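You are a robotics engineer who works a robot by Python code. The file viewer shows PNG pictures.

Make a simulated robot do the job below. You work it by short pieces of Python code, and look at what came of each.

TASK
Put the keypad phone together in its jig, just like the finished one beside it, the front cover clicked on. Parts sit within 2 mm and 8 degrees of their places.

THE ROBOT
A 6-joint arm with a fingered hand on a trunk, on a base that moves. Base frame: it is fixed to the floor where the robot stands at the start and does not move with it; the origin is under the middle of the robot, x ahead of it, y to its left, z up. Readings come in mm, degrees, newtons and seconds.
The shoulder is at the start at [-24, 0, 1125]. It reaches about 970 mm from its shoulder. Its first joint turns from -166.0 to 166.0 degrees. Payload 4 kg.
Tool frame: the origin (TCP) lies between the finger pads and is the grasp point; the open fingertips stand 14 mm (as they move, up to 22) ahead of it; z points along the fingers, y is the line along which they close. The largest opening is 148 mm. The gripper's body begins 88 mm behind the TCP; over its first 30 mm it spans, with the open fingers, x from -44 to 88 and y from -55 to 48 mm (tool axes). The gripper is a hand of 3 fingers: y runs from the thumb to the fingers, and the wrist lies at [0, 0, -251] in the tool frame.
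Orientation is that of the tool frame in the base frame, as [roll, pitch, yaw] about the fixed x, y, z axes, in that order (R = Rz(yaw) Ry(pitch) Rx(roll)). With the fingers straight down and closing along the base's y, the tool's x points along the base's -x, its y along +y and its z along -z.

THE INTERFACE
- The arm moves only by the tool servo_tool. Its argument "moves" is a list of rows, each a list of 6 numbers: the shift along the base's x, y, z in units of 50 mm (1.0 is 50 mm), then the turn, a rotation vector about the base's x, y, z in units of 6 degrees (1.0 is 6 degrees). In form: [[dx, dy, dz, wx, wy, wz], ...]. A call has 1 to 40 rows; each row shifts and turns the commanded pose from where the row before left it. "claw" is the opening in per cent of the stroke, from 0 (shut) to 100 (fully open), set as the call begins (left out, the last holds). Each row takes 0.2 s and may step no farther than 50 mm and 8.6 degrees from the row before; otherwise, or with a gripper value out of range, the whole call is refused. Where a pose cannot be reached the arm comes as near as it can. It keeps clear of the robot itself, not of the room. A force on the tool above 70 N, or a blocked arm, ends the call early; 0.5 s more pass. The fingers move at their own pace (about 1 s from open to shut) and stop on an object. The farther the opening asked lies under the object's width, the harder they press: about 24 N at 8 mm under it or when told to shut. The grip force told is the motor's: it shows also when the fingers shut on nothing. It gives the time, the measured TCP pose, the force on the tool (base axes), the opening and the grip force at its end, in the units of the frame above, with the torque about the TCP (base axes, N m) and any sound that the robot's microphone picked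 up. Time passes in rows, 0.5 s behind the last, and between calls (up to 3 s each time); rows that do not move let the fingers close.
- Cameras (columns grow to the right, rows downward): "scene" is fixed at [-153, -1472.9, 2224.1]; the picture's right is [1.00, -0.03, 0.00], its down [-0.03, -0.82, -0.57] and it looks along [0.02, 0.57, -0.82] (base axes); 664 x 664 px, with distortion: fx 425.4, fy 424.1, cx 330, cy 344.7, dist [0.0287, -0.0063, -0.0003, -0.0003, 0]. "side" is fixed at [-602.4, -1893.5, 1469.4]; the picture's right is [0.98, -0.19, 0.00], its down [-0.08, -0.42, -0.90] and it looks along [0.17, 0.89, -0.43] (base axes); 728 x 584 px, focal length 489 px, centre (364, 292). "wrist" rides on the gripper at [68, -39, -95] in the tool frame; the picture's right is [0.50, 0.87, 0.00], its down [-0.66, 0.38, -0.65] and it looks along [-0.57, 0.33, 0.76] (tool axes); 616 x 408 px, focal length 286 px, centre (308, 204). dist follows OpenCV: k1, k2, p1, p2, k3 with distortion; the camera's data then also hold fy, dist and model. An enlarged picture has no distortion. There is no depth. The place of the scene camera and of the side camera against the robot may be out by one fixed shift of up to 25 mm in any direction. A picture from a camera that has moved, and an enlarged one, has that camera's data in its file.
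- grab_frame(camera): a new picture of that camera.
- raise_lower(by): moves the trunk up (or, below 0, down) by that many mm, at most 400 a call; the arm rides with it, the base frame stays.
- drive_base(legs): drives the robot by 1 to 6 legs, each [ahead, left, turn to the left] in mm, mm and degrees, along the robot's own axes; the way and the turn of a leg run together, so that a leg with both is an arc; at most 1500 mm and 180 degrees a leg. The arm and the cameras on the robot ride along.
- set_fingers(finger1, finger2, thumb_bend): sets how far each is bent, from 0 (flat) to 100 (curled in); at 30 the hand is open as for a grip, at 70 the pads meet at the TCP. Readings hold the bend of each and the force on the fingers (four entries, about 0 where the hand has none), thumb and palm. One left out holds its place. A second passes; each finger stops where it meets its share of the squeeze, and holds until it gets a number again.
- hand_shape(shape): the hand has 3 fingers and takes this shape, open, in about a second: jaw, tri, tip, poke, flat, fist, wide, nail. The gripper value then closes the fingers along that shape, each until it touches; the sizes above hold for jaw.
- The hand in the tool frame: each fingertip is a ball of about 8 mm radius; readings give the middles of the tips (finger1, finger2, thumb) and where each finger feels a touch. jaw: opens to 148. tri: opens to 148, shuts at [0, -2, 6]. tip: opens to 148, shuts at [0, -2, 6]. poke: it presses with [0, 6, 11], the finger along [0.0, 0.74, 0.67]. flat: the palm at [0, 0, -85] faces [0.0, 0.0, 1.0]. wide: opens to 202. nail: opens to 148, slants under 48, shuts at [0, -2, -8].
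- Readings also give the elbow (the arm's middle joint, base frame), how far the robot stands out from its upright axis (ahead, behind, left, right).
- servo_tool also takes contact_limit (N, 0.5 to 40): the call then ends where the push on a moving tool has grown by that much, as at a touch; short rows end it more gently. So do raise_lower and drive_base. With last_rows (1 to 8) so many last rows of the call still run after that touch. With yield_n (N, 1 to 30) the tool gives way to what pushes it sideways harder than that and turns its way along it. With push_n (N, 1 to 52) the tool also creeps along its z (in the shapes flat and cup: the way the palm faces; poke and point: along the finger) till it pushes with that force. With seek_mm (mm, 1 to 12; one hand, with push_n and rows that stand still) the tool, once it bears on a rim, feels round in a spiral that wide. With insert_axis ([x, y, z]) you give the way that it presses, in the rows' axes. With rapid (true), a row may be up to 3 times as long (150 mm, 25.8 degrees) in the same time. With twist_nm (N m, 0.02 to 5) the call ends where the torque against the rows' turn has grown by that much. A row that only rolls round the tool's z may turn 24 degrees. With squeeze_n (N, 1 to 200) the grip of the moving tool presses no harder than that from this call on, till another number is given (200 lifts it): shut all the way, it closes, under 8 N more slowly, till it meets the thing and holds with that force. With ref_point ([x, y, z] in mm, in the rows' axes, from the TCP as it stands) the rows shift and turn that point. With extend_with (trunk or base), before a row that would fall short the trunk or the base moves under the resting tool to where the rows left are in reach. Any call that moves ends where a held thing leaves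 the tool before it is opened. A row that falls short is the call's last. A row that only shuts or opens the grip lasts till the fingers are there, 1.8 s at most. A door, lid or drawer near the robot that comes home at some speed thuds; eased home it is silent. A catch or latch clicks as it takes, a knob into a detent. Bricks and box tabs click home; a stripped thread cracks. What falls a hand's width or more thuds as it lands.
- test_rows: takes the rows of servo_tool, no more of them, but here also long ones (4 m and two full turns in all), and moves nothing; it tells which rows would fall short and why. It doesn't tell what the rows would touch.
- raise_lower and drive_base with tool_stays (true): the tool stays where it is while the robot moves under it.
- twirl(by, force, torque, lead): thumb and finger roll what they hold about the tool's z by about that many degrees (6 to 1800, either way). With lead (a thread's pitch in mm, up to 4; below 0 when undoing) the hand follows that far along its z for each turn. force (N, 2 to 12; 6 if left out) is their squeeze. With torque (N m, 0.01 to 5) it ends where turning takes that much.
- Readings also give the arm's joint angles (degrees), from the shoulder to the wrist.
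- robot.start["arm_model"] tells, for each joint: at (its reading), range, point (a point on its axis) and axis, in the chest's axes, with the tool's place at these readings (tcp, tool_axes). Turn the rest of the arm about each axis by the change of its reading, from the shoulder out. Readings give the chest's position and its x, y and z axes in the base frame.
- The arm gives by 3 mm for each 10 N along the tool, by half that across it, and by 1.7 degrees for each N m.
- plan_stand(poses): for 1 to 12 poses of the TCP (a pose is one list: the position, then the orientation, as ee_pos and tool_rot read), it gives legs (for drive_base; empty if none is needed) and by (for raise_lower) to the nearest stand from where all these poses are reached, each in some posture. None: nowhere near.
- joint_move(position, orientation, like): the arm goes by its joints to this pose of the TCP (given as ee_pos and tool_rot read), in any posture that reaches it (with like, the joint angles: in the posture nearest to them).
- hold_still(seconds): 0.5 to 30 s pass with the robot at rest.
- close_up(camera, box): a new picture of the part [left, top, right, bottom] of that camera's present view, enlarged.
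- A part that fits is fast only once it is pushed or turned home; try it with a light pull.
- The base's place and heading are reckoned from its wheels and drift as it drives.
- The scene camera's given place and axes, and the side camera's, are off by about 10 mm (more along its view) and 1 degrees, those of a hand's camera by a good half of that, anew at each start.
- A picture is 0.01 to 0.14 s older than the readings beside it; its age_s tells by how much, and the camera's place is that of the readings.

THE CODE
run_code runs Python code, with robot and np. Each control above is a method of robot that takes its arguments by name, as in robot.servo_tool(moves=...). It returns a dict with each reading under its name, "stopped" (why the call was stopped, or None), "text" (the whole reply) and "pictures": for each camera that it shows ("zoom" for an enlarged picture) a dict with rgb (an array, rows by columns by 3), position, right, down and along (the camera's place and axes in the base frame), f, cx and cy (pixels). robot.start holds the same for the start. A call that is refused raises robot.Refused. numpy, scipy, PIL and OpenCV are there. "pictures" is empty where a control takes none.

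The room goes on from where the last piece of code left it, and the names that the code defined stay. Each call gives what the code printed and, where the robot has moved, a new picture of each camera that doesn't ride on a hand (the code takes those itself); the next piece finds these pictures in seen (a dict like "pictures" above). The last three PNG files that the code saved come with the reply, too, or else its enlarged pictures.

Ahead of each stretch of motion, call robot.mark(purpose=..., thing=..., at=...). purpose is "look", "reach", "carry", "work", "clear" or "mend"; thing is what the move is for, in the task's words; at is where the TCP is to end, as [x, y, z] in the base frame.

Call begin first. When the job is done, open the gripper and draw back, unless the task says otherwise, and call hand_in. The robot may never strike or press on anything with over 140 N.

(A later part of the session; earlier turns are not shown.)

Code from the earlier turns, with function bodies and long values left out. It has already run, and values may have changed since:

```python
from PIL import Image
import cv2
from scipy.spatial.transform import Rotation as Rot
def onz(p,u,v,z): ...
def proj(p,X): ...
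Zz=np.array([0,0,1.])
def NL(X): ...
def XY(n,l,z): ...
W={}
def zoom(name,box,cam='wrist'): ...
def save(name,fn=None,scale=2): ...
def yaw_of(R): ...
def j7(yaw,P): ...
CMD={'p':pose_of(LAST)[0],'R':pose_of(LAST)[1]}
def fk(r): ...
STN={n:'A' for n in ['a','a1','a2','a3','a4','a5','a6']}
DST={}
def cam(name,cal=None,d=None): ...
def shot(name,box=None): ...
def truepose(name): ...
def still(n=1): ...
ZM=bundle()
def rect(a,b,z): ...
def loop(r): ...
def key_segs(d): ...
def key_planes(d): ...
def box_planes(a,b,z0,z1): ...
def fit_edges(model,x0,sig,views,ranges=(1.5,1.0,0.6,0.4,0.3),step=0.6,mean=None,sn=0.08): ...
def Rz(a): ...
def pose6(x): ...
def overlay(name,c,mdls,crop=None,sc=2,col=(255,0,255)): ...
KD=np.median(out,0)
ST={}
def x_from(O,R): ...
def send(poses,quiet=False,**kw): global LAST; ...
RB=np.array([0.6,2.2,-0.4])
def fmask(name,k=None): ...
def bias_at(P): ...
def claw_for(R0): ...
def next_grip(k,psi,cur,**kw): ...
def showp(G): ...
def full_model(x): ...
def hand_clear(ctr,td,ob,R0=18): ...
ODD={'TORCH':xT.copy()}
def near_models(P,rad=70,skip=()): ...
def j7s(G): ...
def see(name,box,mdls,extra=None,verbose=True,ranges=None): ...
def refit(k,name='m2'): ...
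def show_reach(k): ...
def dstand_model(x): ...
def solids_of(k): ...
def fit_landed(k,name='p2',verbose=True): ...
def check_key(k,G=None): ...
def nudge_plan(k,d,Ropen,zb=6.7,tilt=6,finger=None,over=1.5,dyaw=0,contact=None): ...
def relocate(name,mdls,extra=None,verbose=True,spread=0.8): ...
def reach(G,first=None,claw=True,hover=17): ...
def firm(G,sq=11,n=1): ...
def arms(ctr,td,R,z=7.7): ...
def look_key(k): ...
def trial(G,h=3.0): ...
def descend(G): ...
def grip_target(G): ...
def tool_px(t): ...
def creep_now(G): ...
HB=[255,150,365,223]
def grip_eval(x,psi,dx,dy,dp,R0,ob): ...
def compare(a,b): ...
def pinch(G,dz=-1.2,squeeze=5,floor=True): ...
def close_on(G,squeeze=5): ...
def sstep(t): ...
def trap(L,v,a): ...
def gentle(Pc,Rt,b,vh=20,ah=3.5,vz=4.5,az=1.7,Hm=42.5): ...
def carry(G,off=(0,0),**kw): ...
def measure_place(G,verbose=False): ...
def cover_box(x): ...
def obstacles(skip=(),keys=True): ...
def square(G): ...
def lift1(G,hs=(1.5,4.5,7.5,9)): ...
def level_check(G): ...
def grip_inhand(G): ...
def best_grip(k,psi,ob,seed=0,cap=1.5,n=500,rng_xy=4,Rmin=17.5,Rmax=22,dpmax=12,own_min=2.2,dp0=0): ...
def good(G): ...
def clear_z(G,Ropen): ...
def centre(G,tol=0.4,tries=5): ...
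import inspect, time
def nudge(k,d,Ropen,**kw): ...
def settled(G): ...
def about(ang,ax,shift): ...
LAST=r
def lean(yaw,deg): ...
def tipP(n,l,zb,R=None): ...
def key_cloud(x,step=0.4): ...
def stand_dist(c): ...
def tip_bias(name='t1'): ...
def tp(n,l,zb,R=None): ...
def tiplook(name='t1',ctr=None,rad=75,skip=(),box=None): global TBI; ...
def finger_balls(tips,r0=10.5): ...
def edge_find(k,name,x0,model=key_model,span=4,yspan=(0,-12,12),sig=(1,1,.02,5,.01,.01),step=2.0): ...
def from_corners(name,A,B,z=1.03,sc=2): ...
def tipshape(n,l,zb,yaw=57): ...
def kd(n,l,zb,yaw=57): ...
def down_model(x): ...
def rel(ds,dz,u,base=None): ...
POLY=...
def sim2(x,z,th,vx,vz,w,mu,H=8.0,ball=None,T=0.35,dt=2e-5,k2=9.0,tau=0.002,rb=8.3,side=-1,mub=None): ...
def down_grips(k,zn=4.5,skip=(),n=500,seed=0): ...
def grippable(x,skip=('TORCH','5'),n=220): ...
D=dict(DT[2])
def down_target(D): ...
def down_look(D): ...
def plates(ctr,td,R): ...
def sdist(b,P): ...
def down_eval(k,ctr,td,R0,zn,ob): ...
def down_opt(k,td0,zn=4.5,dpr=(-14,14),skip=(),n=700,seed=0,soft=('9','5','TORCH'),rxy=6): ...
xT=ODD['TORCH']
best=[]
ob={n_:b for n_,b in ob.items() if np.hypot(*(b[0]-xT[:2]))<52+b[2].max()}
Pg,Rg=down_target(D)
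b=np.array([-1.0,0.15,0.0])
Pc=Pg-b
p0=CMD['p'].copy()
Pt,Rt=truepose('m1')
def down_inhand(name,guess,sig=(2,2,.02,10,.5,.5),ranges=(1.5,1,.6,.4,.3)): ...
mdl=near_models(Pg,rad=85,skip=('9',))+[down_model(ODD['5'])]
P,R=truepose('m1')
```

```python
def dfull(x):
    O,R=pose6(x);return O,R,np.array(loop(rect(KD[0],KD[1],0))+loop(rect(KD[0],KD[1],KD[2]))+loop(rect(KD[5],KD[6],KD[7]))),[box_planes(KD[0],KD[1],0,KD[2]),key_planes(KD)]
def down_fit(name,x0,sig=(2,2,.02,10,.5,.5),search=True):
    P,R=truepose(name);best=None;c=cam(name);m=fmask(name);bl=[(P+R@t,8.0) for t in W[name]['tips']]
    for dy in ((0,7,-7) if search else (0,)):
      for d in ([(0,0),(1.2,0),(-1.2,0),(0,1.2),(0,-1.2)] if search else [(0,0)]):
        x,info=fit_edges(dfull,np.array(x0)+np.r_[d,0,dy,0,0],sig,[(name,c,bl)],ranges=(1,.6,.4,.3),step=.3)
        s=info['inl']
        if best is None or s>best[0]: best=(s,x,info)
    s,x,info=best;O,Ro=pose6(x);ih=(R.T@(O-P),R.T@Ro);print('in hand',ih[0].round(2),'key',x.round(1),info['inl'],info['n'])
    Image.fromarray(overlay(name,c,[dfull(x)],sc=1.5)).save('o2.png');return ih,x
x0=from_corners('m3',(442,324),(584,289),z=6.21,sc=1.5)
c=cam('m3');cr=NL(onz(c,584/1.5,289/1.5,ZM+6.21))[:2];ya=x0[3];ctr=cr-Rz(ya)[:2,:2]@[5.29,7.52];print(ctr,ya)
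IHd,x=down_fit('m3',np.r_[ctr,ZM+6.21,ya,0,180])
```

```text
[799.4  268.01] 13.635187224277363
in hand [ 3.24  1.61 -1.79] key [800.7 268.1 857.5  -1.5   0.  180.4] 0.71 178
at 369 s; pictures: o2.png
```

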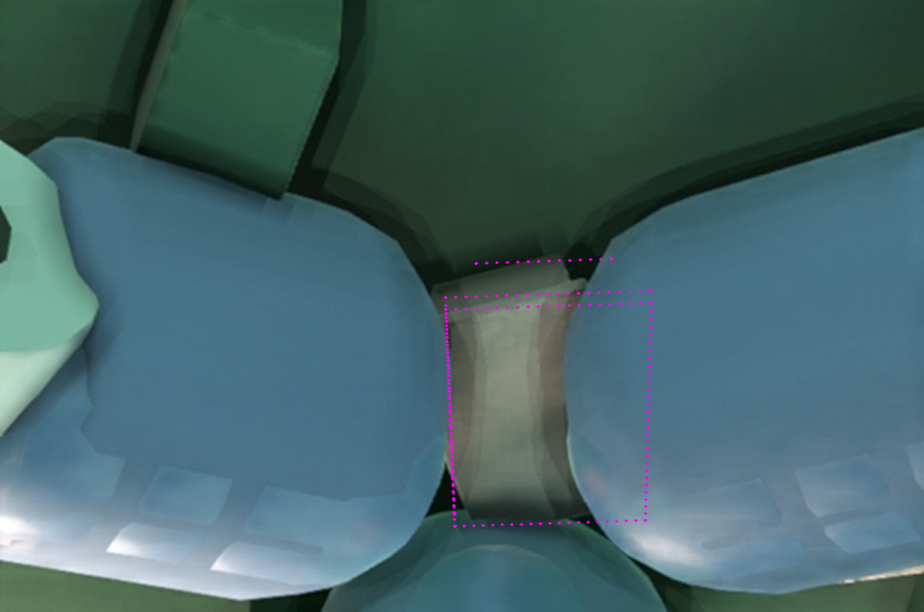

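```python
src=inspect.getsource(fit_edges).replace('def fit_edges(','def fit_edges_m(').replace("if balls: vis&=~hidden_balls(X,c['position'],balls)","vis&=samp(balls,c,X)<.3")
exec(src)
def down_fit(name,x0,sig=(2,2,.02,10,.5,.5),search=False):
    P,R=truepose(name);best=None;c=cam(name);m=cv2.dilate(fmask(name),np.ones((5,5),np.uint8))
    for dy in ((0,7,-7) if search else (0,)):
      for d in ([(0,0),(1.2,0),(-1.2,0),(0,1.2),(0,-1.2)] if search else [(0,0)]):
        x,info=fit_edges_m(dfull,np.array(x0)+np.r_[d,0,dy,0,0],sig,[(name,c,m)],ranges=(.7,.5,.4,.3),step=.25)
        s=info['inl']*info['n']
        if best is None or s>best[0]: best=(s,x,info)
    s,x,info=best;O,Ro=pose6(x);ih=(R.T@(O-P),R.T@Ro);print('in hand',ih[0].round(2),'key',x.round(1),info['inl'],info['n'])
    Image.fromarray(overlay(name,c,[dfull(x)],sc=1.5)).save('o2.png');return ih,x
IHd,x=down_fit('m3',np.r_[ctr,ZM+6.21,ya,0,180])
```

```text
in hand [ 2.58  0.84 -1.8 ] key [799.7 267.9 857.5  15.   -0.  179.9] 0.99 108
at 369 s; pictures: o2.png
```

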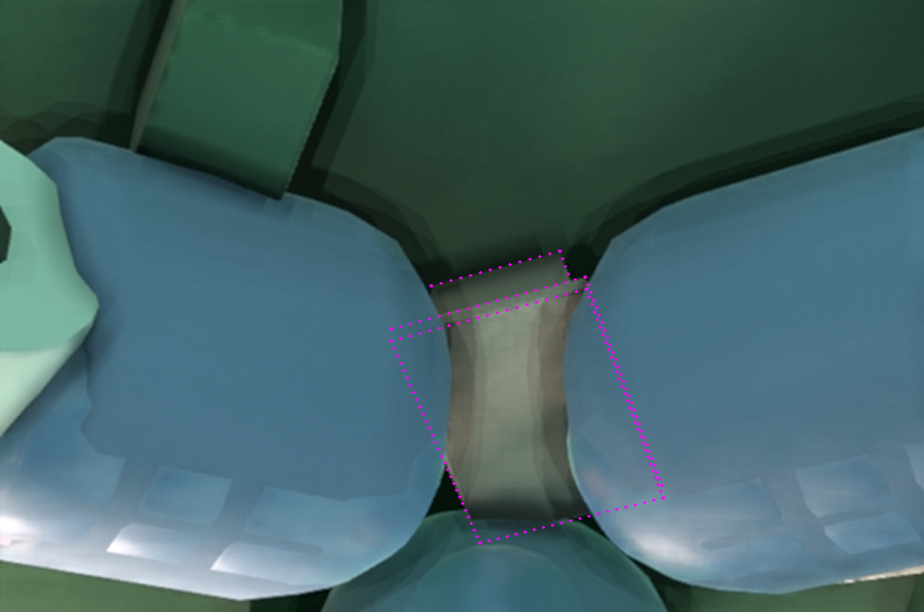

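```python
robot.mark(purpose='mend',thing='key TORCH, carried face-down to a stand edge',at=XY(792,366,ZM+33).tolist())
p0=CMD['p'].copy();r=send([(p0+Zz*h,CMD['R']) for h in (1.5,4.5,7.5,9)])
shot('m4',HB);DST['m4']=np.zeros(6);P,R=truepose('m4')
IH2,x=down_fit('m4',x_from(P+R@IHd[0],R@IHd[1]),sig=(2,2,.02,10,4,4),search=True);compare('m3','m4')
```

```text
t 369.5 stop None NL [796.06 265.62  11.17] F [0.1, -0.1, 0.0] gap 9.1 gf 2.8 ff [3.0, 4.2, 3.0] tips [[11.5, 7.7, -8.4], [-9.4, 5.8, -8.5], [-0.1, -12.6, -8.1]] touch [[7.9, 1.1, -1.9], [-5.8, 2.6, -2.0], [3.7, -7.3, -1.4]]
in hand [ 2.62  0.94 -1.79] key [ 799.9  265.9  865.7   80.5  -97.1 -150.9] 0.98 110
at 370 s; pictures: scene, side, o2.png, o3.png
```

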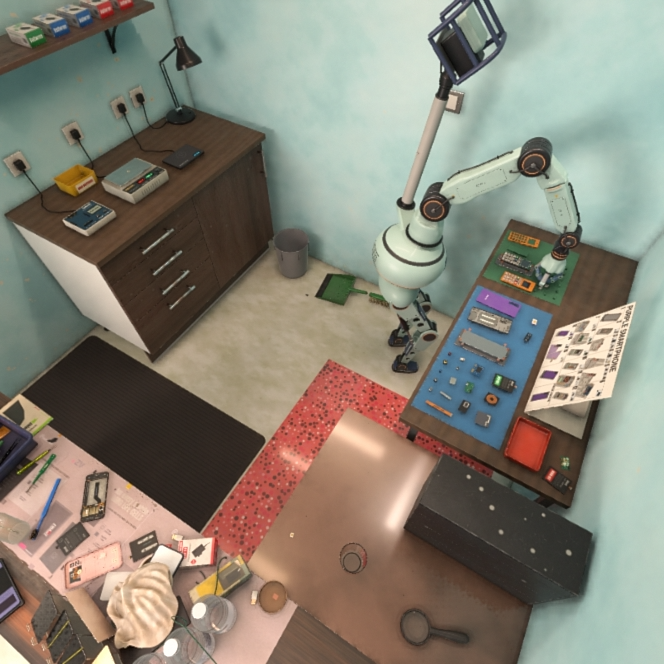

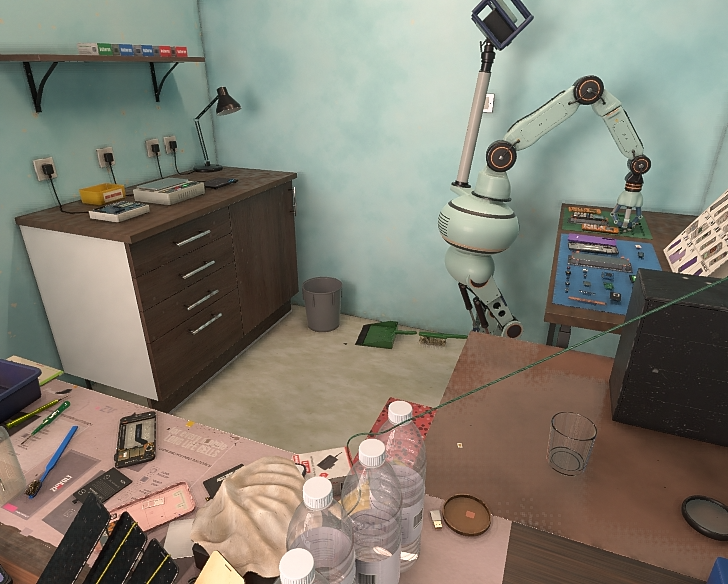

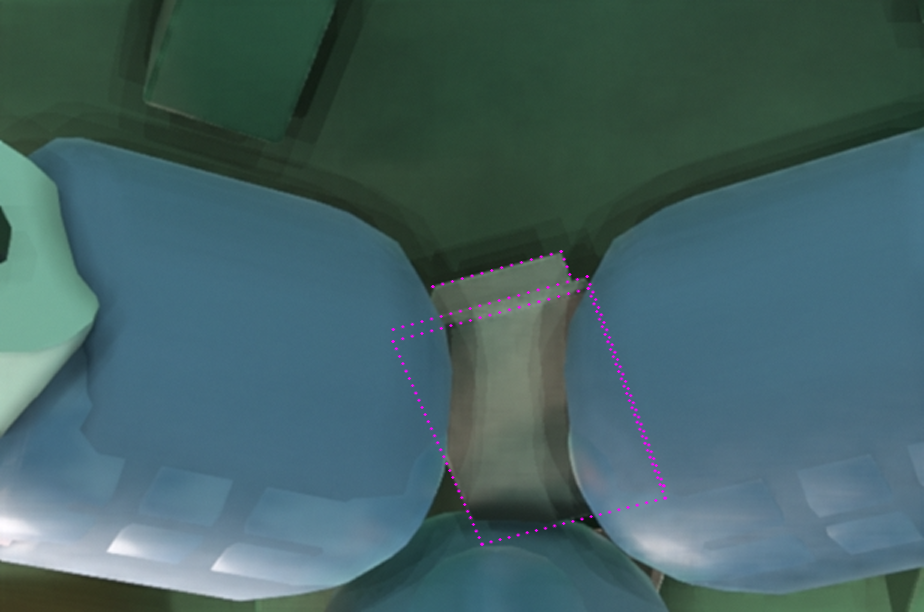

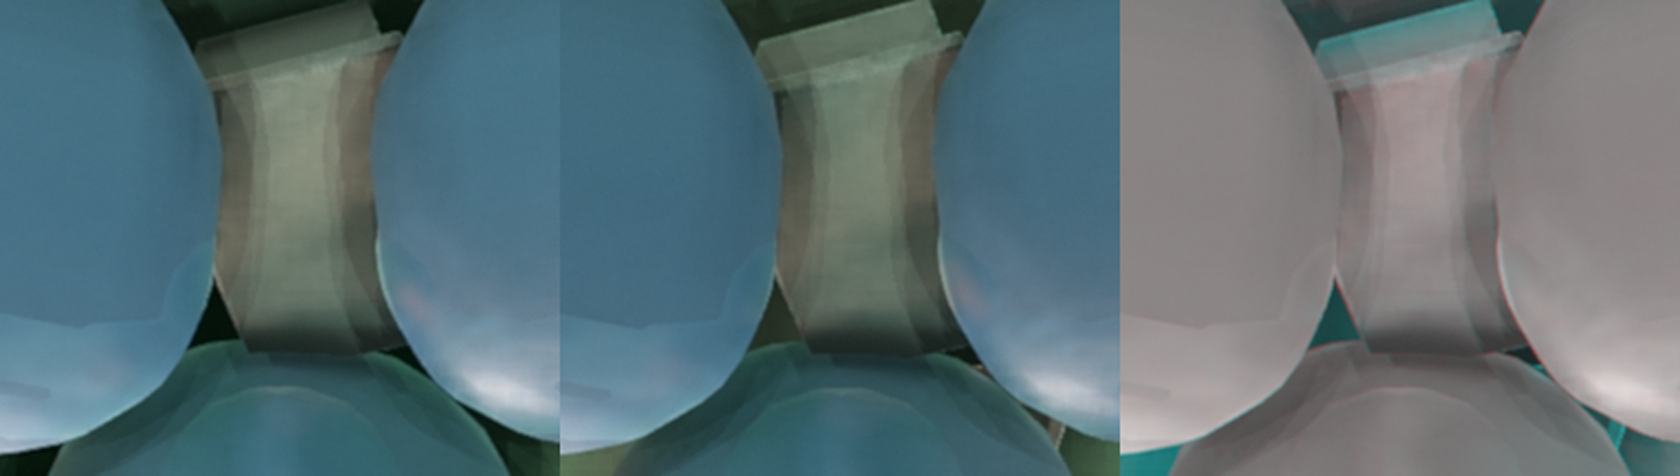

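```python
rng=np.random.default_rng(0);t0=time.time()
TH,HH,XX,RR=np.meshgrid([0,15,30],[6,12,20,28],[-1,0.5,1.5,2.5,3.5],np.arange(40),indexing='ij')
sh=TH.shape;mu=rng.uniform(0.2,0.42,sh);w0=rng.normal(0,7,sh);th0=np.radians(180+TH)+w0*0.004;x0=XX+rng.normal(0,0.6,sh)
xf,zf,tf=sim2(x0,8+5+HH,th0,rng.normal(0,12,sh),0,w0,mu,T=0.3,dt=8e-5,tau=0.003)
d=(tf-180)%360;up=np.abs(d-180)<25;dn=(d<30)|(d>330)
print(time.time()-t0)
for i in range(3):
    print('lean',TH[i,0,0,0])
    for j in range(4): print('  h',HH[i,j,0,0],'up',(up[i,j].mean(1)*100).round().astype(int),'down',(dn[i,j].mean(1)*100).round().astype(int),'x',[round(float(np.median(xf[i,j,m][up[i,j,m]]))) if up[i,j,m].any() else None for m in range(5)])
```

```text
11.105997323989868
lean 0
  h 6 up [ 0 18 12 30 12] down [35  2  0 15 60] x [None, 12, 13, 13, 13]
  h 12 up [ 5 32 57 52 25] down [45 18 15 18 50] x [10, 13, 14, 14, 14]
  h 20 up [20 45 55 57 25] down [35 20 12 15 35] x [13, 14, 15, 16, 14]
  h 28 up [32 40 35 40 20] down [38 20 25 28 48] x [14, 15, 17, 18, 17]
lean 15
  h 6 up [ 2  8 25 30 15] down [68  5  2 12 32] x [7, 12, 13, 13, 13]
  h 12 up [15 18 50 70 35] down [48 10 10  5 40] x [7, 13, 14, 14, 13]
  h 20 up [15 50 62 60 22] down [55 12  0 15 38] x [10, 15, 15, 16, 15]
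  h 28 up [28 48 52 52 28] down [42 18 12 10 40] x [7, 14, 16, 16, 13]
lean 30
  h 6 up [20 20 22 32 18] down [60  8  0  0  2] x [7, 7, 13, 13, 13]
  h 12 up [30 32 45 45 35] down [40 12  5  5 10] x [7, 13, 14, 13, 14]
  h 20 up [28 50 50 45 28] down [55 12 12  5 28] x [7, 14, 15, 15, 14]
  h 28 up [38 42 57 50 30] down [50 20  8  5 22] x [7, 13, 15, 14, 14]
at 370 s; pictures: none, as the robot has not moved
```

```python
def drop_pose(st,IH,h=15,over=2.0,leanv=12,flipyaw=0):
    s=ST[st];ux=np.array([np.cos(np.radians(s[2])),np.sin(np.radians(s[2]))])
    O0,R0=pose6([*(s[:2]+ux*(3.3+over)),ZM+8+h+4.1,s[2]+flipyaw,0,180])   # centre of mass
    uw=XY(*ux,0)-XY(0,0,0);Rk=Rot.from_rotvec(np.cross(Zz,uw)*np.radians(leanv)).as_matrix()@R0
    O=O0-Rk@[0,0,2.8];Rt=Rk@IH[1].T;return O-Rt@IH[0],Rt,uw
s=ST[(0,1)];ux=np.array([np.cos(np.radians(s[2])),np.sin(np.radians(s[2]))])
for d,dy in ((11,0),(15,0),(19,0),(15,-12)): print(grippable(np.r_[s[:2]+ux*(3.3+d),ZM,s[2]+dy,0,0],skip=('TORCH',)),end=' ')
IH=(IH2[0],IHd[1]);Pt,Rt,uw=drop_pose((0,1),IH);print(NL(Pt)-[0,0,ZM],yaw_of(Rt),j7(yaw_of(Rt),Pt))
b=bias_at(Pt);Pc=Pt-b;p0=CMD['p'].copy();R0_=CMD['R'].copy();rv=Rot.from_matrix(Rt@R0_.T).as_rotvec()
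up=trap(Pc[2]-p0[2],4.5,1.7);hs=trap(np.linalg.norm((Pc-p0)[:2]),18,3.5);n=len(hs)+2;at=lambda a,i:0 if i<0 else a[min(i,len(a)-1)]
poses=[(np.r_[p0[:2]+(Pc-p0)[:2]*at(hs,i-2),p0[2]+(Pc[2]-p0[2])*at(up,i)],Rot.from_rotvec(rv*at(hs,i-2)).as_matrix()@R0_) for i in range(n)]
r=send(poses)
def drop_look(st,IH,skip=()):
    P0=XY(*ST[st][:2],ZM);mdl=near_models(P0,rad=85,skip=skip)
    see('m1',[160,45,460,244],mdl);shot('m4',HB);STN['m4']='m1';P,R=truepose('m4');c=cam('m4');m=cv2.dilate(fmask('m4'),np.ones((5,5),np.uint8))
    def mod(v):
        O,Rk,sg,so=dfull([0,0,ZM,0,0,0]);return P+R@(IH[0]+v[:3]),R@Rot.from_rotvec(v[3:],degrees=True).as_matrix()@IH[1],sg,so
    v,info=fit_edges_m(mod,np.zeros(6),[1,1,.02,3,3,8],[('m4',c,m)],ranges=(.9,.6,.4,.3),step=.25);O,Rk,_,_=mod(v)
    s=ST[st];ux=np.array([np.cos(np.radians(s[2])),np.sin(np.radians(s[2]))]);com=NL(O+Rk@[0,0,2.8]);d=com[:2]-s[:2];ya=NL(XY(0,0,0)+Rk[:,1])
    e=dict(over=d@ux-3.3,along=d@[-ux[1],ux[0]],h=com[2]-ZM-8-4.1,yaw=(np.degrees(np.arctan2(ya[1],ya[0]))-90-s[2]+90)%180-90)
    print('in-hand change',v.round(2),info['inl'],info['n'],{a:round(float(b),2) for a,b in e.items()})
    Image.fromarray(np.hstack([overlay('m1',cam('m1'),mdl,sc=1.3),overlay('m4',c,[mod(v)],sc=1.3)])).save('o1.png');return e
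e=drop_look((0,1),IH)
```

```text
[np.float64(1.2), np.float64(-3.6)] [np.float64(1.5), np.float64(-3.6)] [np.float64(1.2), np.float64(-6.4)] [np.float64(1.3), np.float64(-1.8)] [789.02 366.51  28.62] -12.095964717361468 87.60020606737145
t 372.5 stop None NL [788.25 367.98  29.37] F [0.1, 0.3, 0.7] gap 9.1 gf 2.9 ff [3.1, 4.2, 2.9] tips [[11.5, 7.7, -8.4], [-9.4, 5.8, -8.5], [-0.1, -12.6, -8.1]] touch [[9.0, 1.0, -1.3], [-6.0, 3.4, -1.8], [4.1, -7.5, -1.0]]
loc m1 n 227 inl 0.32 d [ 0.54  1.5  -0.45 -0.1   0.01  0.07] | true-cmd [-0.87  0.55  1.04]
in-hand change [ 0.01  0.02  0.   -0.31  0.41 -1.29] 0.98 105 {'over': 1.77, 'along': 0.87, 'h': 15.68, 'yaw': 1.43}
at 372 s; pictures: scene, side, o1.png
```

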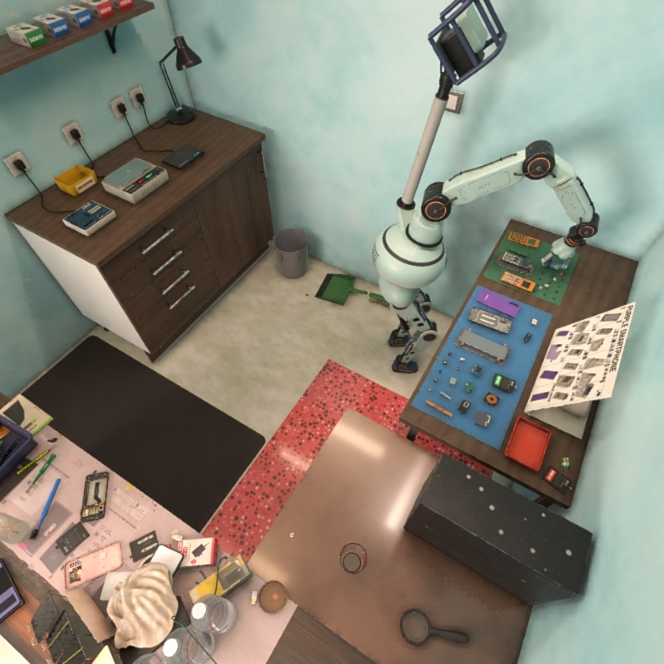

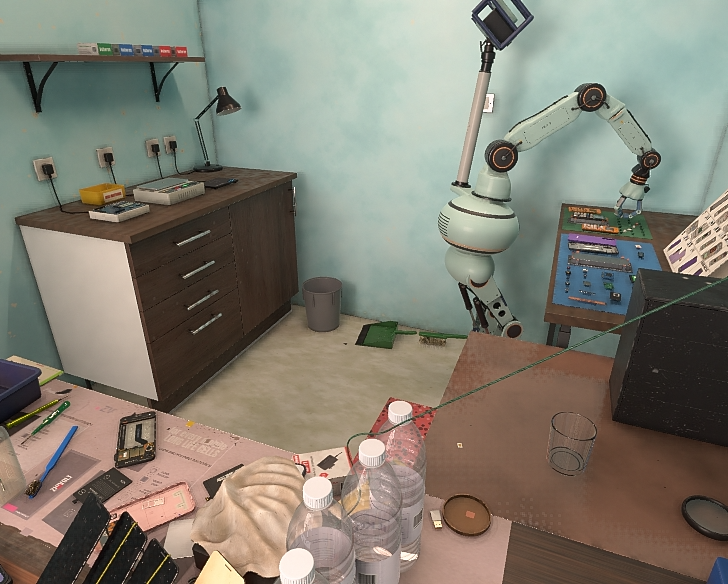

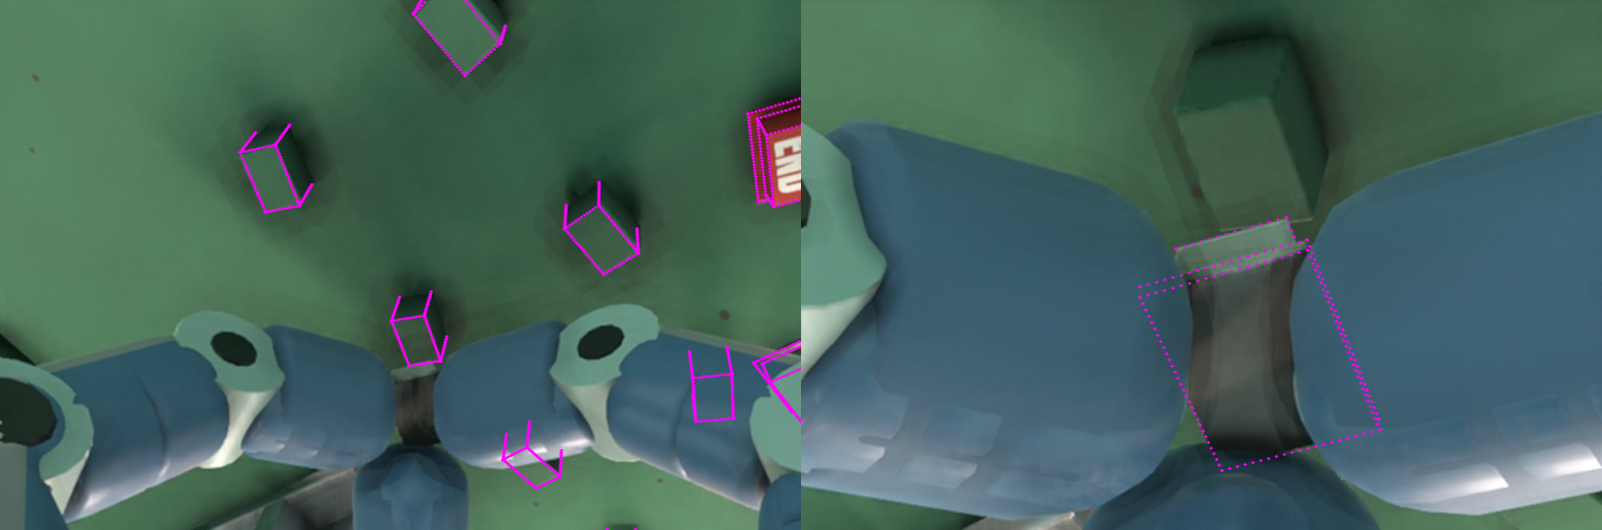

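```python
robot.mark(purpose='mend',thing='key TORCH, tipped face-up over the stand edge',at=CMD['p'].tolist())
r=send(still(1),claw=claw_for(17.5))
shot('m2',[200,60,440,219]);STN['m2']='m2';save('m2',scale=2)
zoom('s1',[606,205,646,235],cam='side');save('s1',scale=1.3)
```

```text
t 373.5 stop None NL [788.36 367.81  29.47] F [-0.03, -0.01, -0.04] gap 17.7 gf 0.0 ff [0.1, 0.0, 0.0] tips [[14.8, 9.1, -8.2], [-14.7, 7.6, -7.8], [-0.3, -16.4, -7.8]] touch None
at 373 s; pictures: scene, side, m2.png, s1.png
```

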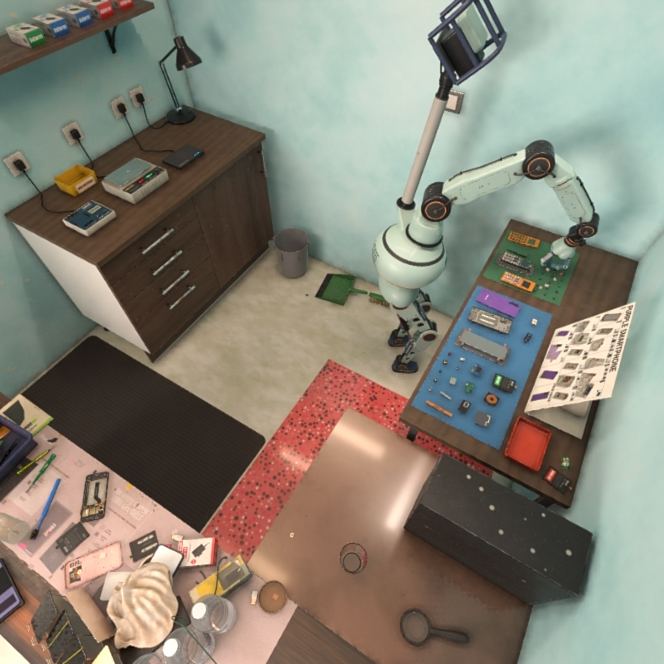

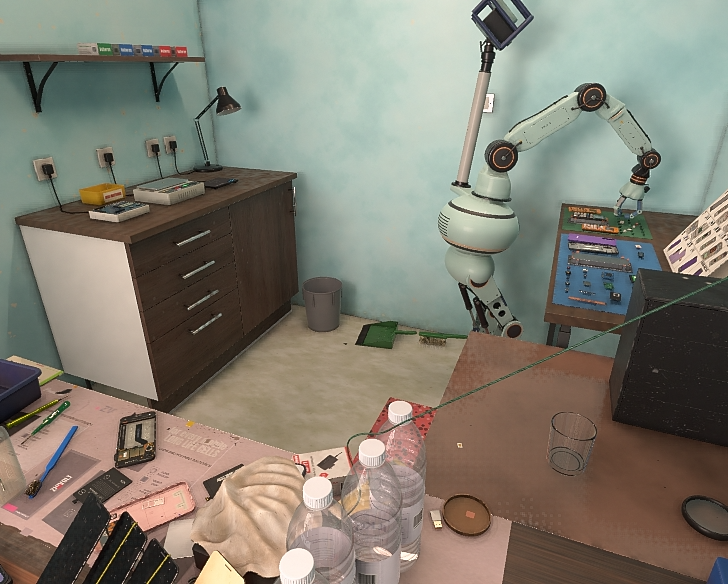

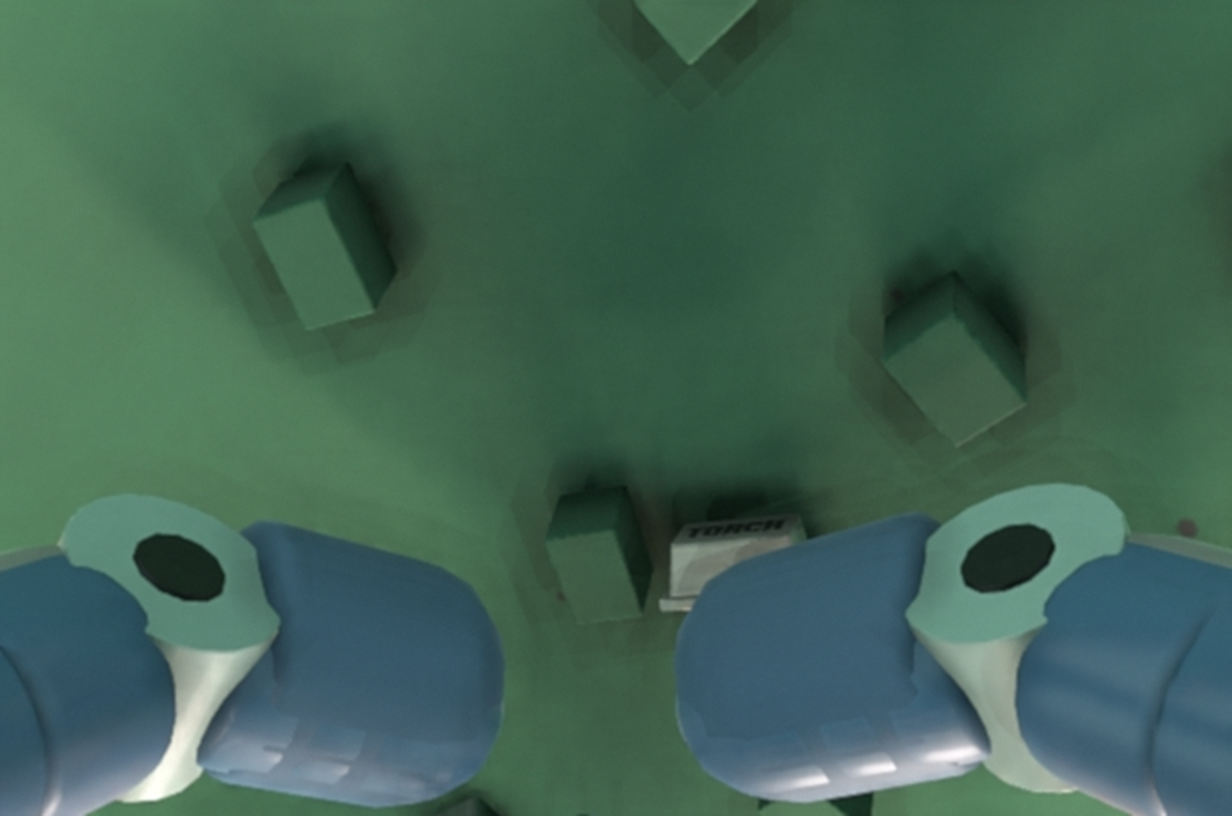

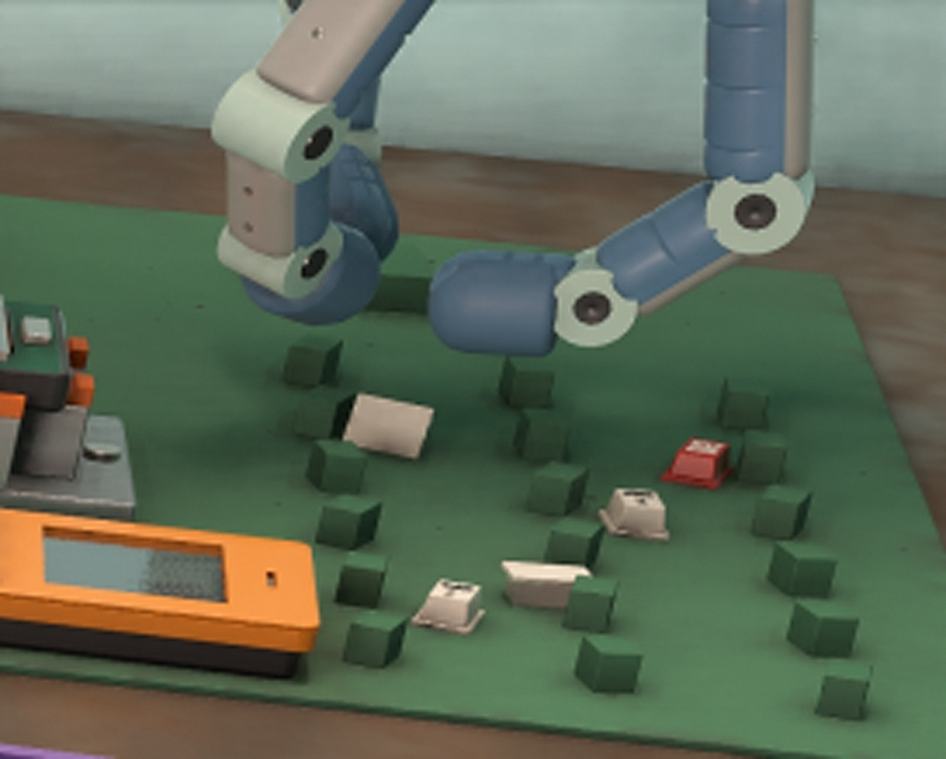

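```python
def stroke_sim(H0,gam,V,mu,th0,travel=22,rb=8.2,T=None,dt=1e-4):
    H0,gam,V,mu=np.broadcast_arrays(H0,gam,V,mu);g=np.radians(gam);Vv=np.vstack(POLY);c,s=np.cos(th0),np.sin(th0);px=Vv[:,0]*c+Vv[:,1]*s;pz=-Vv[:,0]*s+Vv[:,1]*c;z0=-pz.min()
    dz=H0[...,None]-(pz+z0);bx0=np.where(np.abs(dz)<rb,px-np.sqrt(np.maximum(rb*rb-dz*dz,0)),99).min(-1)-0.3
    def ball(t):
        s_=np.minimum(V*t,travel/np.cos(g));on=(V*t<travel/np.cos(g));return bx0+s_*np.cos(g),H0+s_*np.sin(g),V*np.cos(g)*on,V*np.sin(g)*on
    return sim2(0*H0,z0,th0,0,0,0,mu,H=-50,ball=ball,T=T or travel/V.min()+0.2,dt=dt,tau=0.003,rb=rb)
t0=time.time()
Hs=[8.4,10,12,14,15,16,17,17.8];Gs=[0,8,15,25,35]
M,Vg,Gg,Hg=np.meshgrid([0.25,0.32,0.4],[50,120,220],Gs,Hs,indexing='ij')
xf,zf,tf=stroke_sim(Hg,Gg,Vg,M,np.radians(252.3))
sym=lambda t:'U' if abs(t%360-0)<20 or abs(t%360-360)<20 else ('s' if abs(t%360-252)<25 else ('D' if abs(t%360-180)<25 else '?'))
print(time.time()-t0,'heights',Hs)
for j in range(3):
    print('V',Vg[0,j,0,0])
    for m in range(5): print('  slope',Gs[m],' | '.join(''.join(sym(t) for t in tf[i,j,m]) for i in range(3)))
```

```text
18.27664613723755 heights [8.4, 10, 12, 14, 15, 16, 17, 17.8]
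V 50
  slope 0 sssssssU | ssssssUU | ssssssUU
  slope 8 ssssssss | ssss?sss | Usss?sss
  slope 15 ssssssss | ssssssss | Us?sssss
  slope 25 ssssssss | ssssssss | Usssssss
  slope 35 ssssssss | ssssssss | Usssssss
V 120
  slope 0 ssssss?U | ssssssUU | ssssssUU
  slope 8 ssssssss | ssss?sss | Usss?Uss
  slope 15 ssssssss | ssssssss | UUssssss
  slope 25 ssssssss | Usssssss | UUssssss
  slope 35 ssssssss | Usssssss | Usssssss
V 220
  slope 0 ssssssUU | ssssssUU | ssssssUU
  slope 8 ssssssUs | sssssUUs | Usss?UUs
  slope 15 sssssUss | sssssUss | UUsssUss
  slope 25 ssssssss | Usssssss | UUssssss
  slope 35 ssssssss | Usssssss | UUssssss
at 373 s; pictures: none, as the robot has not moved
```

```python
import inspect
P0=XY(799,364,ZM);mdl=near_models(P0,rad=85)
see('m1',[160,45,460,244],mdl)
c=cam('m1');uv=proj(dict(c,f=286.2,cx=308,cy=204),P0+Zz*5)[0];print(uv)
shot('m2',[uv[0]-52,uv[1]-34.5,uv[0]+52,uv[1]+34.5]);STN['m2']='m1'
Image.fromarray(overlay('m1',c,mdl,sc=2)).save('o1.png');save('m2','o2')
shot('f0');save('f0','o3')
```

```text
loc m1 n 240 inl 0.31 d [ 0.58  1.45 -0.52 -0.12 -0.04  0.07] | true-cmd [-0.92  0.42  1.16]
[341.31 165.15]
at 373 s; pictures: o1.png, o2.png, o3.png
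```

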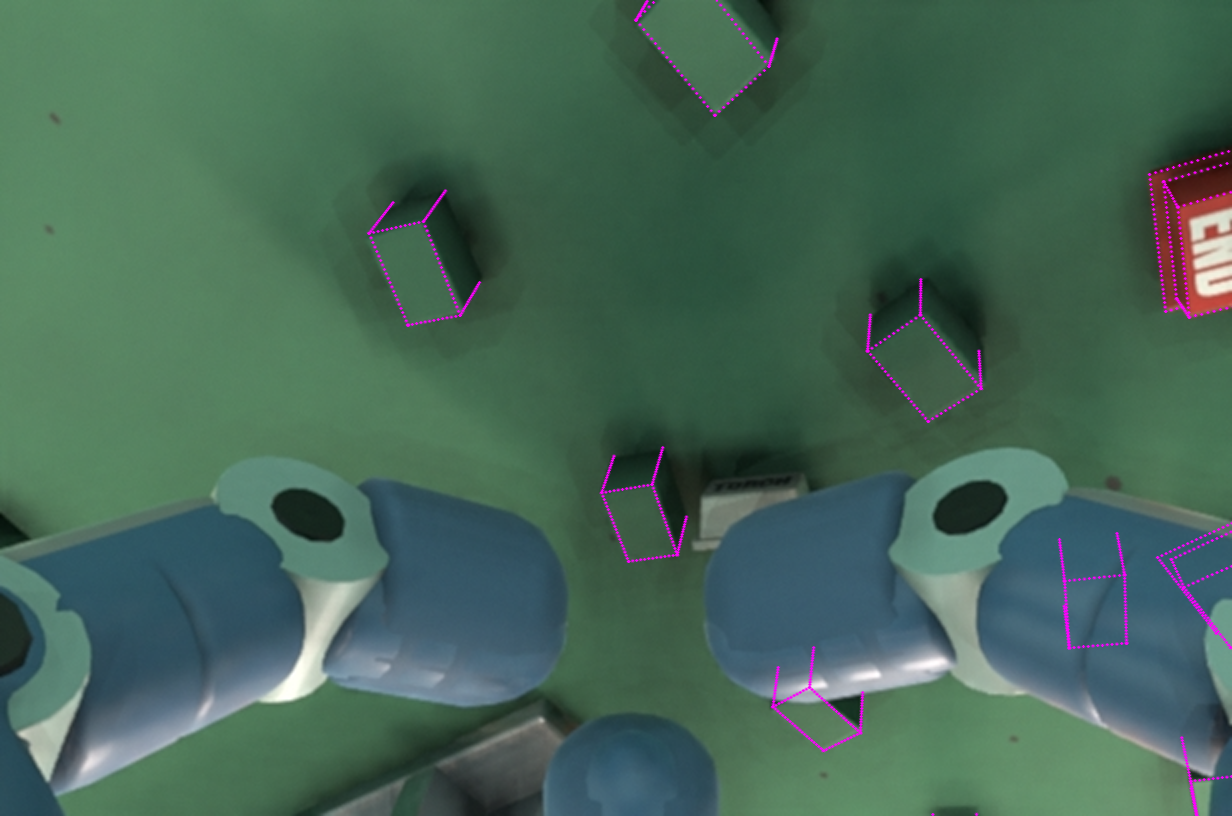

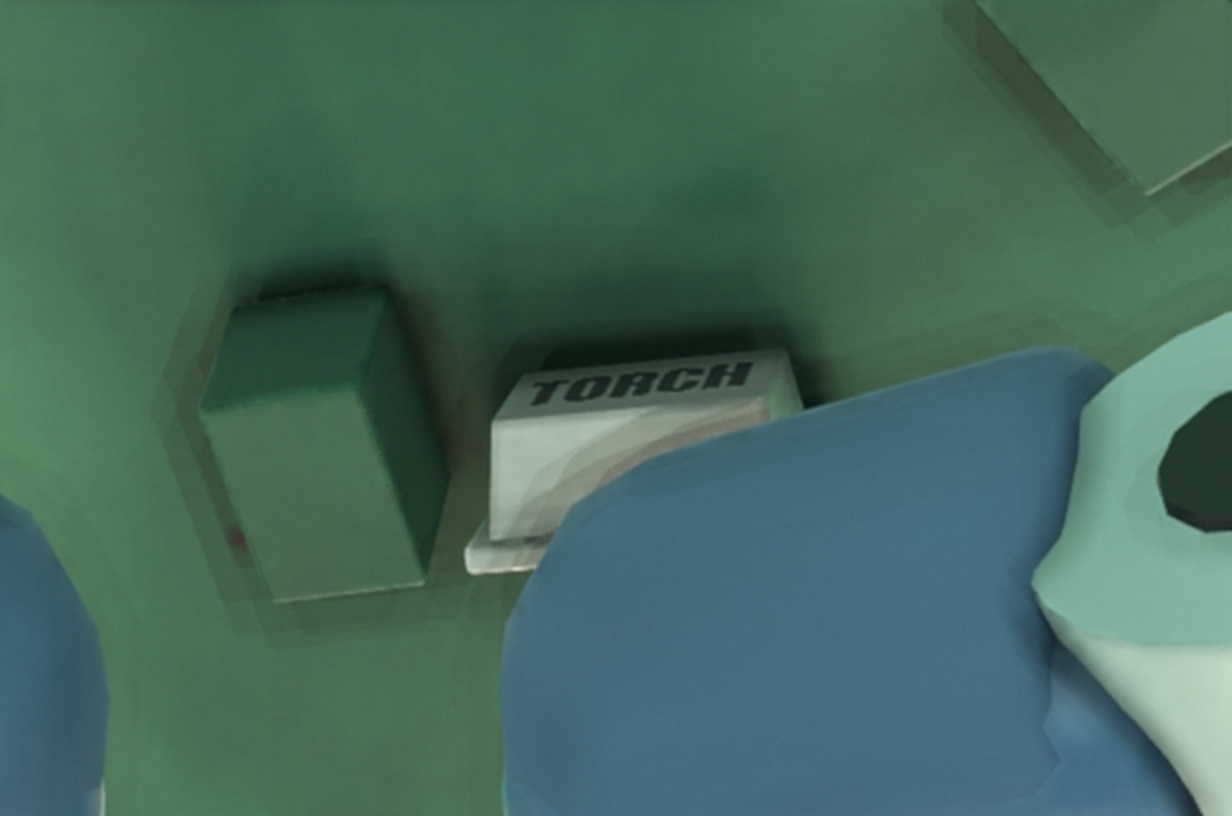

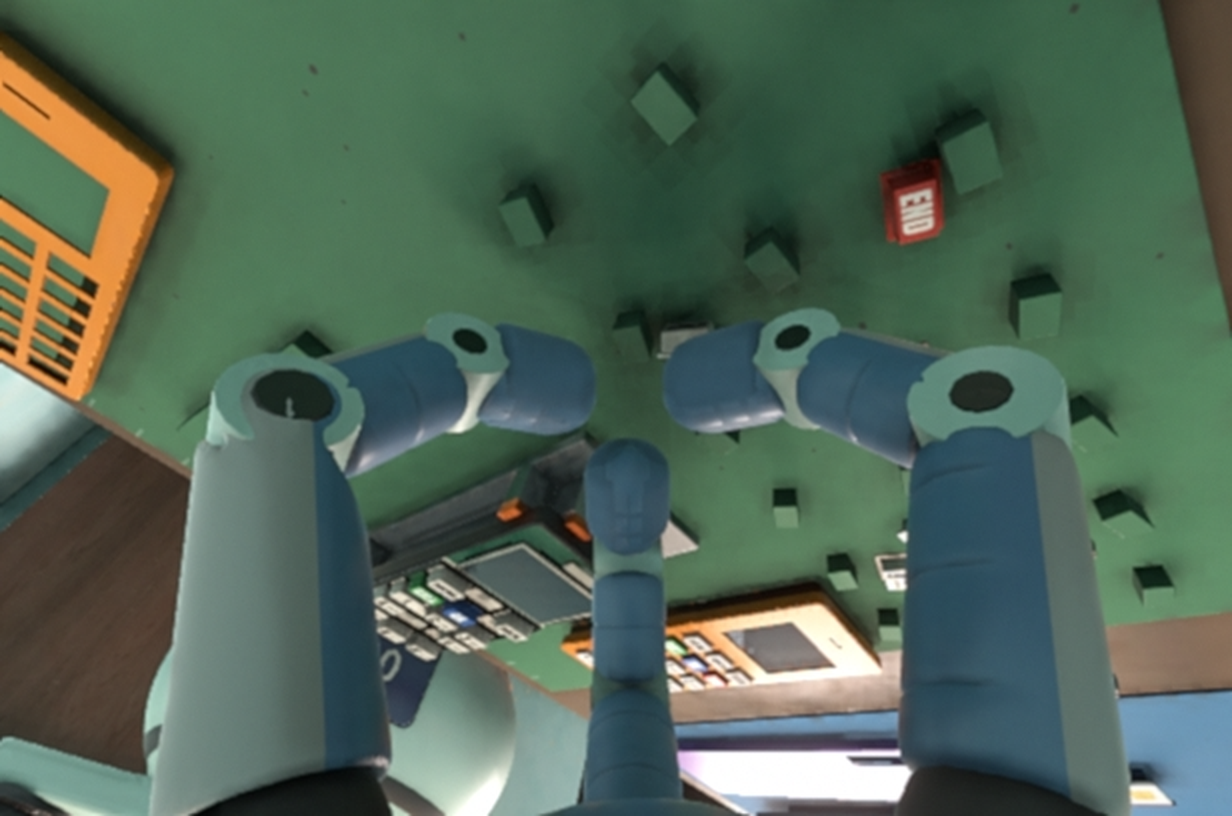

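```python
print(POLY)
def side_pose(x):
    # x: n,l of the resting flange edge, yaw of the label normal, tilt
    t=np.radians(x[3]);nz=XY(np.cos(np.radians(x[2])),np.sin(np.radians(x[2])),0)-XY(0,0,0)
    ez=nz*np.cos(t)-Zz*np.sin(t);ex=(-Zz*np.cos(t)-nz*np.sin(t))*x[5];ey=np.cross(ez,ex);R=np.c_[ex,ey,ez]
    return XY(x[0],x[1],ZM+x[4])-R@[KD[0]*x[5],0,KD[2]],R
def side_model(x):
    O,R=side_pose(x);return O,R,np.array(list(key_segs(KD))+loop(rect(KD[0],KD[1],0))),[key_planes(KD),box_planes(KD[0],KD[1],0,KD[2])]
c=cam('m2');pts={(3.64,5.9,6.21):(524,374),(3.64,-5.9,6.21):(785,349),(-3.64,5.9,6.21):(492,420),(-3.64,-5.9,6.21):(765,396),(-5.29,7.52,0):(470,573),(-5.29,7.52,1.03):(466,550),(-4.15,6.39,1.03):(490,540)}
from scipy.optimize import least_squares
Xl=np.array(list(pts));U=np.array(list(pts.values()))/2
def res(v):
    O,R=side_pose([*v,0,1]);return (proj(c,O+Xl@R.T)-U).ravel()
s=least_squares(res,[799,362,80,15]);print(s.x,s.fun.round(1))
XS=np.r_[s.x,0,1]
Image.fromarray(overlay('m2',c,[side_model(XS)],sc=2)).save('o2.png')
```

```text
[array([[-5.29, -2.8 ],
       [ 5.29, -2.8 ],
       [ 5.29, -1.77],
       [-5.29, -1.77]]), array([[-4.15, -1.77],
       [ 4.15, -1.77],
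       [ 3.64,  3.41],
       [-3.64,  3.41]])]
[796.87 357.55  64.46  19.8 ] [-0.7  0.2  1.9 -0.3 -0.8  0.   1.4 -0.9 -2.   0.5 -1.7  0.5  1.8  0.4]
at 373 s; pictures: o2.png
```

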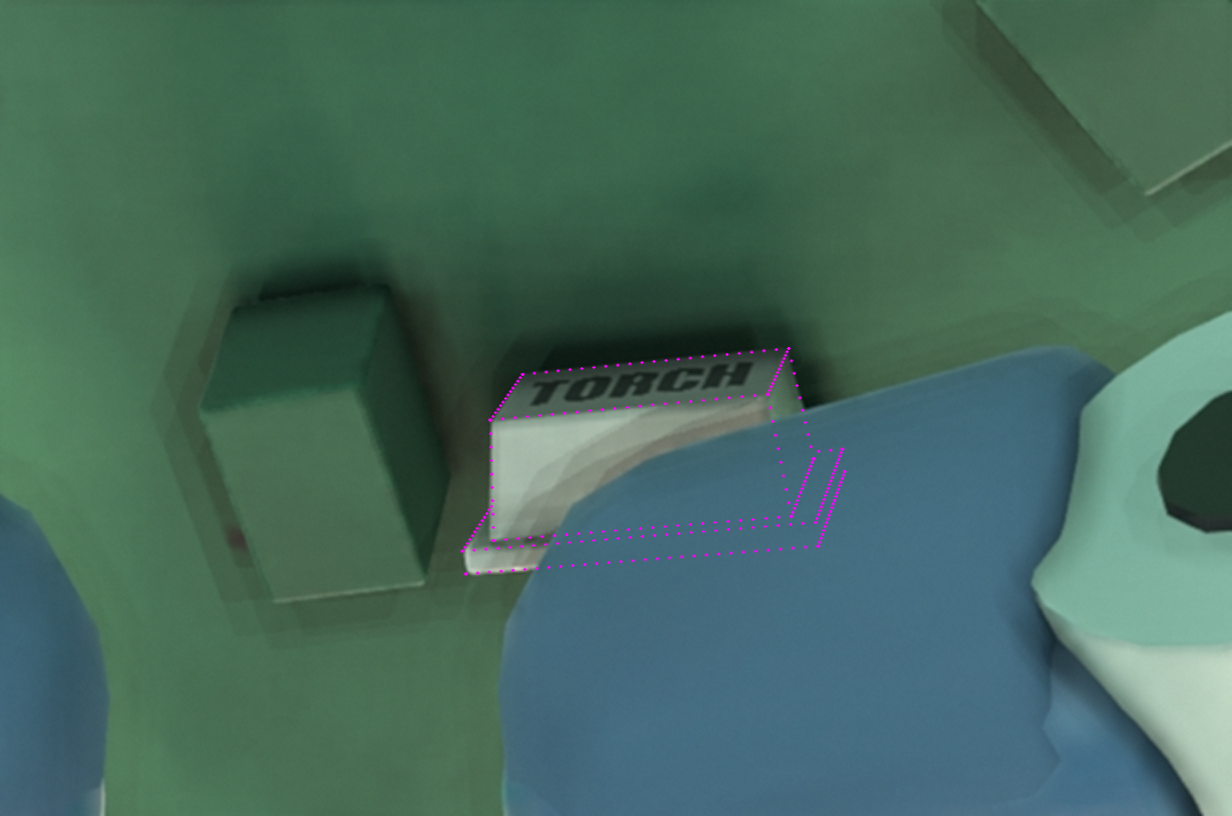

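```python
import time
t0=time.time()
Hs=np.arange(14.5,18.6,0.5);Vs=np.array([40,80,130,180,240.]);mus=np.array([.25,.3,.35])
H,V,M=np.meshgrid(Hs,Vs,mus,indexing='ij')
th0=np.radians(-107.7)
x,z,th=stroke_sim(H,0*H,V,M,th0,travel=22,T=0.75,dt=1.5e-4)
print(time.time()-t0)
for i,h in enumerate(Hs):
    print(h,' | '.join(' '.join('%4d/%2d'%(round(th[i,j,k]),round(x[i,j,k])) for k in range(3)) for j in range(len(Vs))))
for s_ in (0,3,6,10):
    u=np.array([np.cos(np.radians(244.5)),np.sin(np.radians(244.5))]);q=np.array([796.9,357.6])+u*(6.3+s_)
    print(s_,q.round(1),grippable([*q,ZM,64.5,0,0],skip=('TORCH',)))
```

```text
11.961067199707031
14.5 -108/21 -109/21 -109/21 | -108/22 -108/22 -108/21 | -108/24 -108/23 -108/23 | -108/27 -108/26 -108/25 | -108/32 -108/30 -108/29
15.0 -108/22 -107/22 -107/22 | -108/23 -108/22 -108/22 | -108/25 -108/24 -108/23 | -108/28 -108/27 -108/26 | -108/33 -108/31 -108/29
15.5 -108/22 -107/22 -107/21 | -108/22 -108/22 -108/22 | -108/25 -108/24 -108/23 | -108/28 -108/26 -108/25 | -108/33 -108/31 -108/29
16.0 -107/22 -107/21 -105/21 | -108/22 -108/22 -108/22 | -108/25 -108/23 -108/23 | -108/28 -108/26 -108/25 | -108/33 -108/30 -108/28
16.5 -107/22  -97/21  -80/16 | -108/22 -107/21  -73/15 | -108/24 -108/22  -95/20 | -108/27 -108/24  -94/20 | -108/31 -108/26    0/12
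17.0 -107/21    0/13    0/13 |  -49/12    0/11    0/12 |    0/14    0/11    0/11 |    0/11    0/11    0/11 |    0/11    0/11    0/11
17.5 -106/21    0/11    0/11 |    0/11    0/10    0/11 |    0/10    0/10    0/10 |    0/10    0/10    0/10 |    0/11    0/10    0/10
18.0    0/ 9    0/10    0/10 |    0/10    0/10    0/10 |    0/10    0/10    0/10 |    0/11    0/11    0/10 |    0/12    0/11    0/11
18.5 -108/ 0 -108/ 0 -108/ 0 | -108/ 0 -108/ 0 -108/ 0 | -108/ 0 -108/ 0 -108/ 0 | -108/ 0 -108/ 0 -108/ 0 | -108/ 0 -108/ 0 -108/ 0
0 [794.2 351.9] [np.float64(2.2), np.float64(-2.4)]
3 [792.9 349.2] [np.float64(1.6), np.float64(-2.1)]
6 [791.6 346.5] [np.float64(1.5), np.float64(-2.2)]
10 [789.9 342.9] [np.float64(1.4), np.float64(-0.5)]
at 373 s; pictures: none, as the robot has not moved
```

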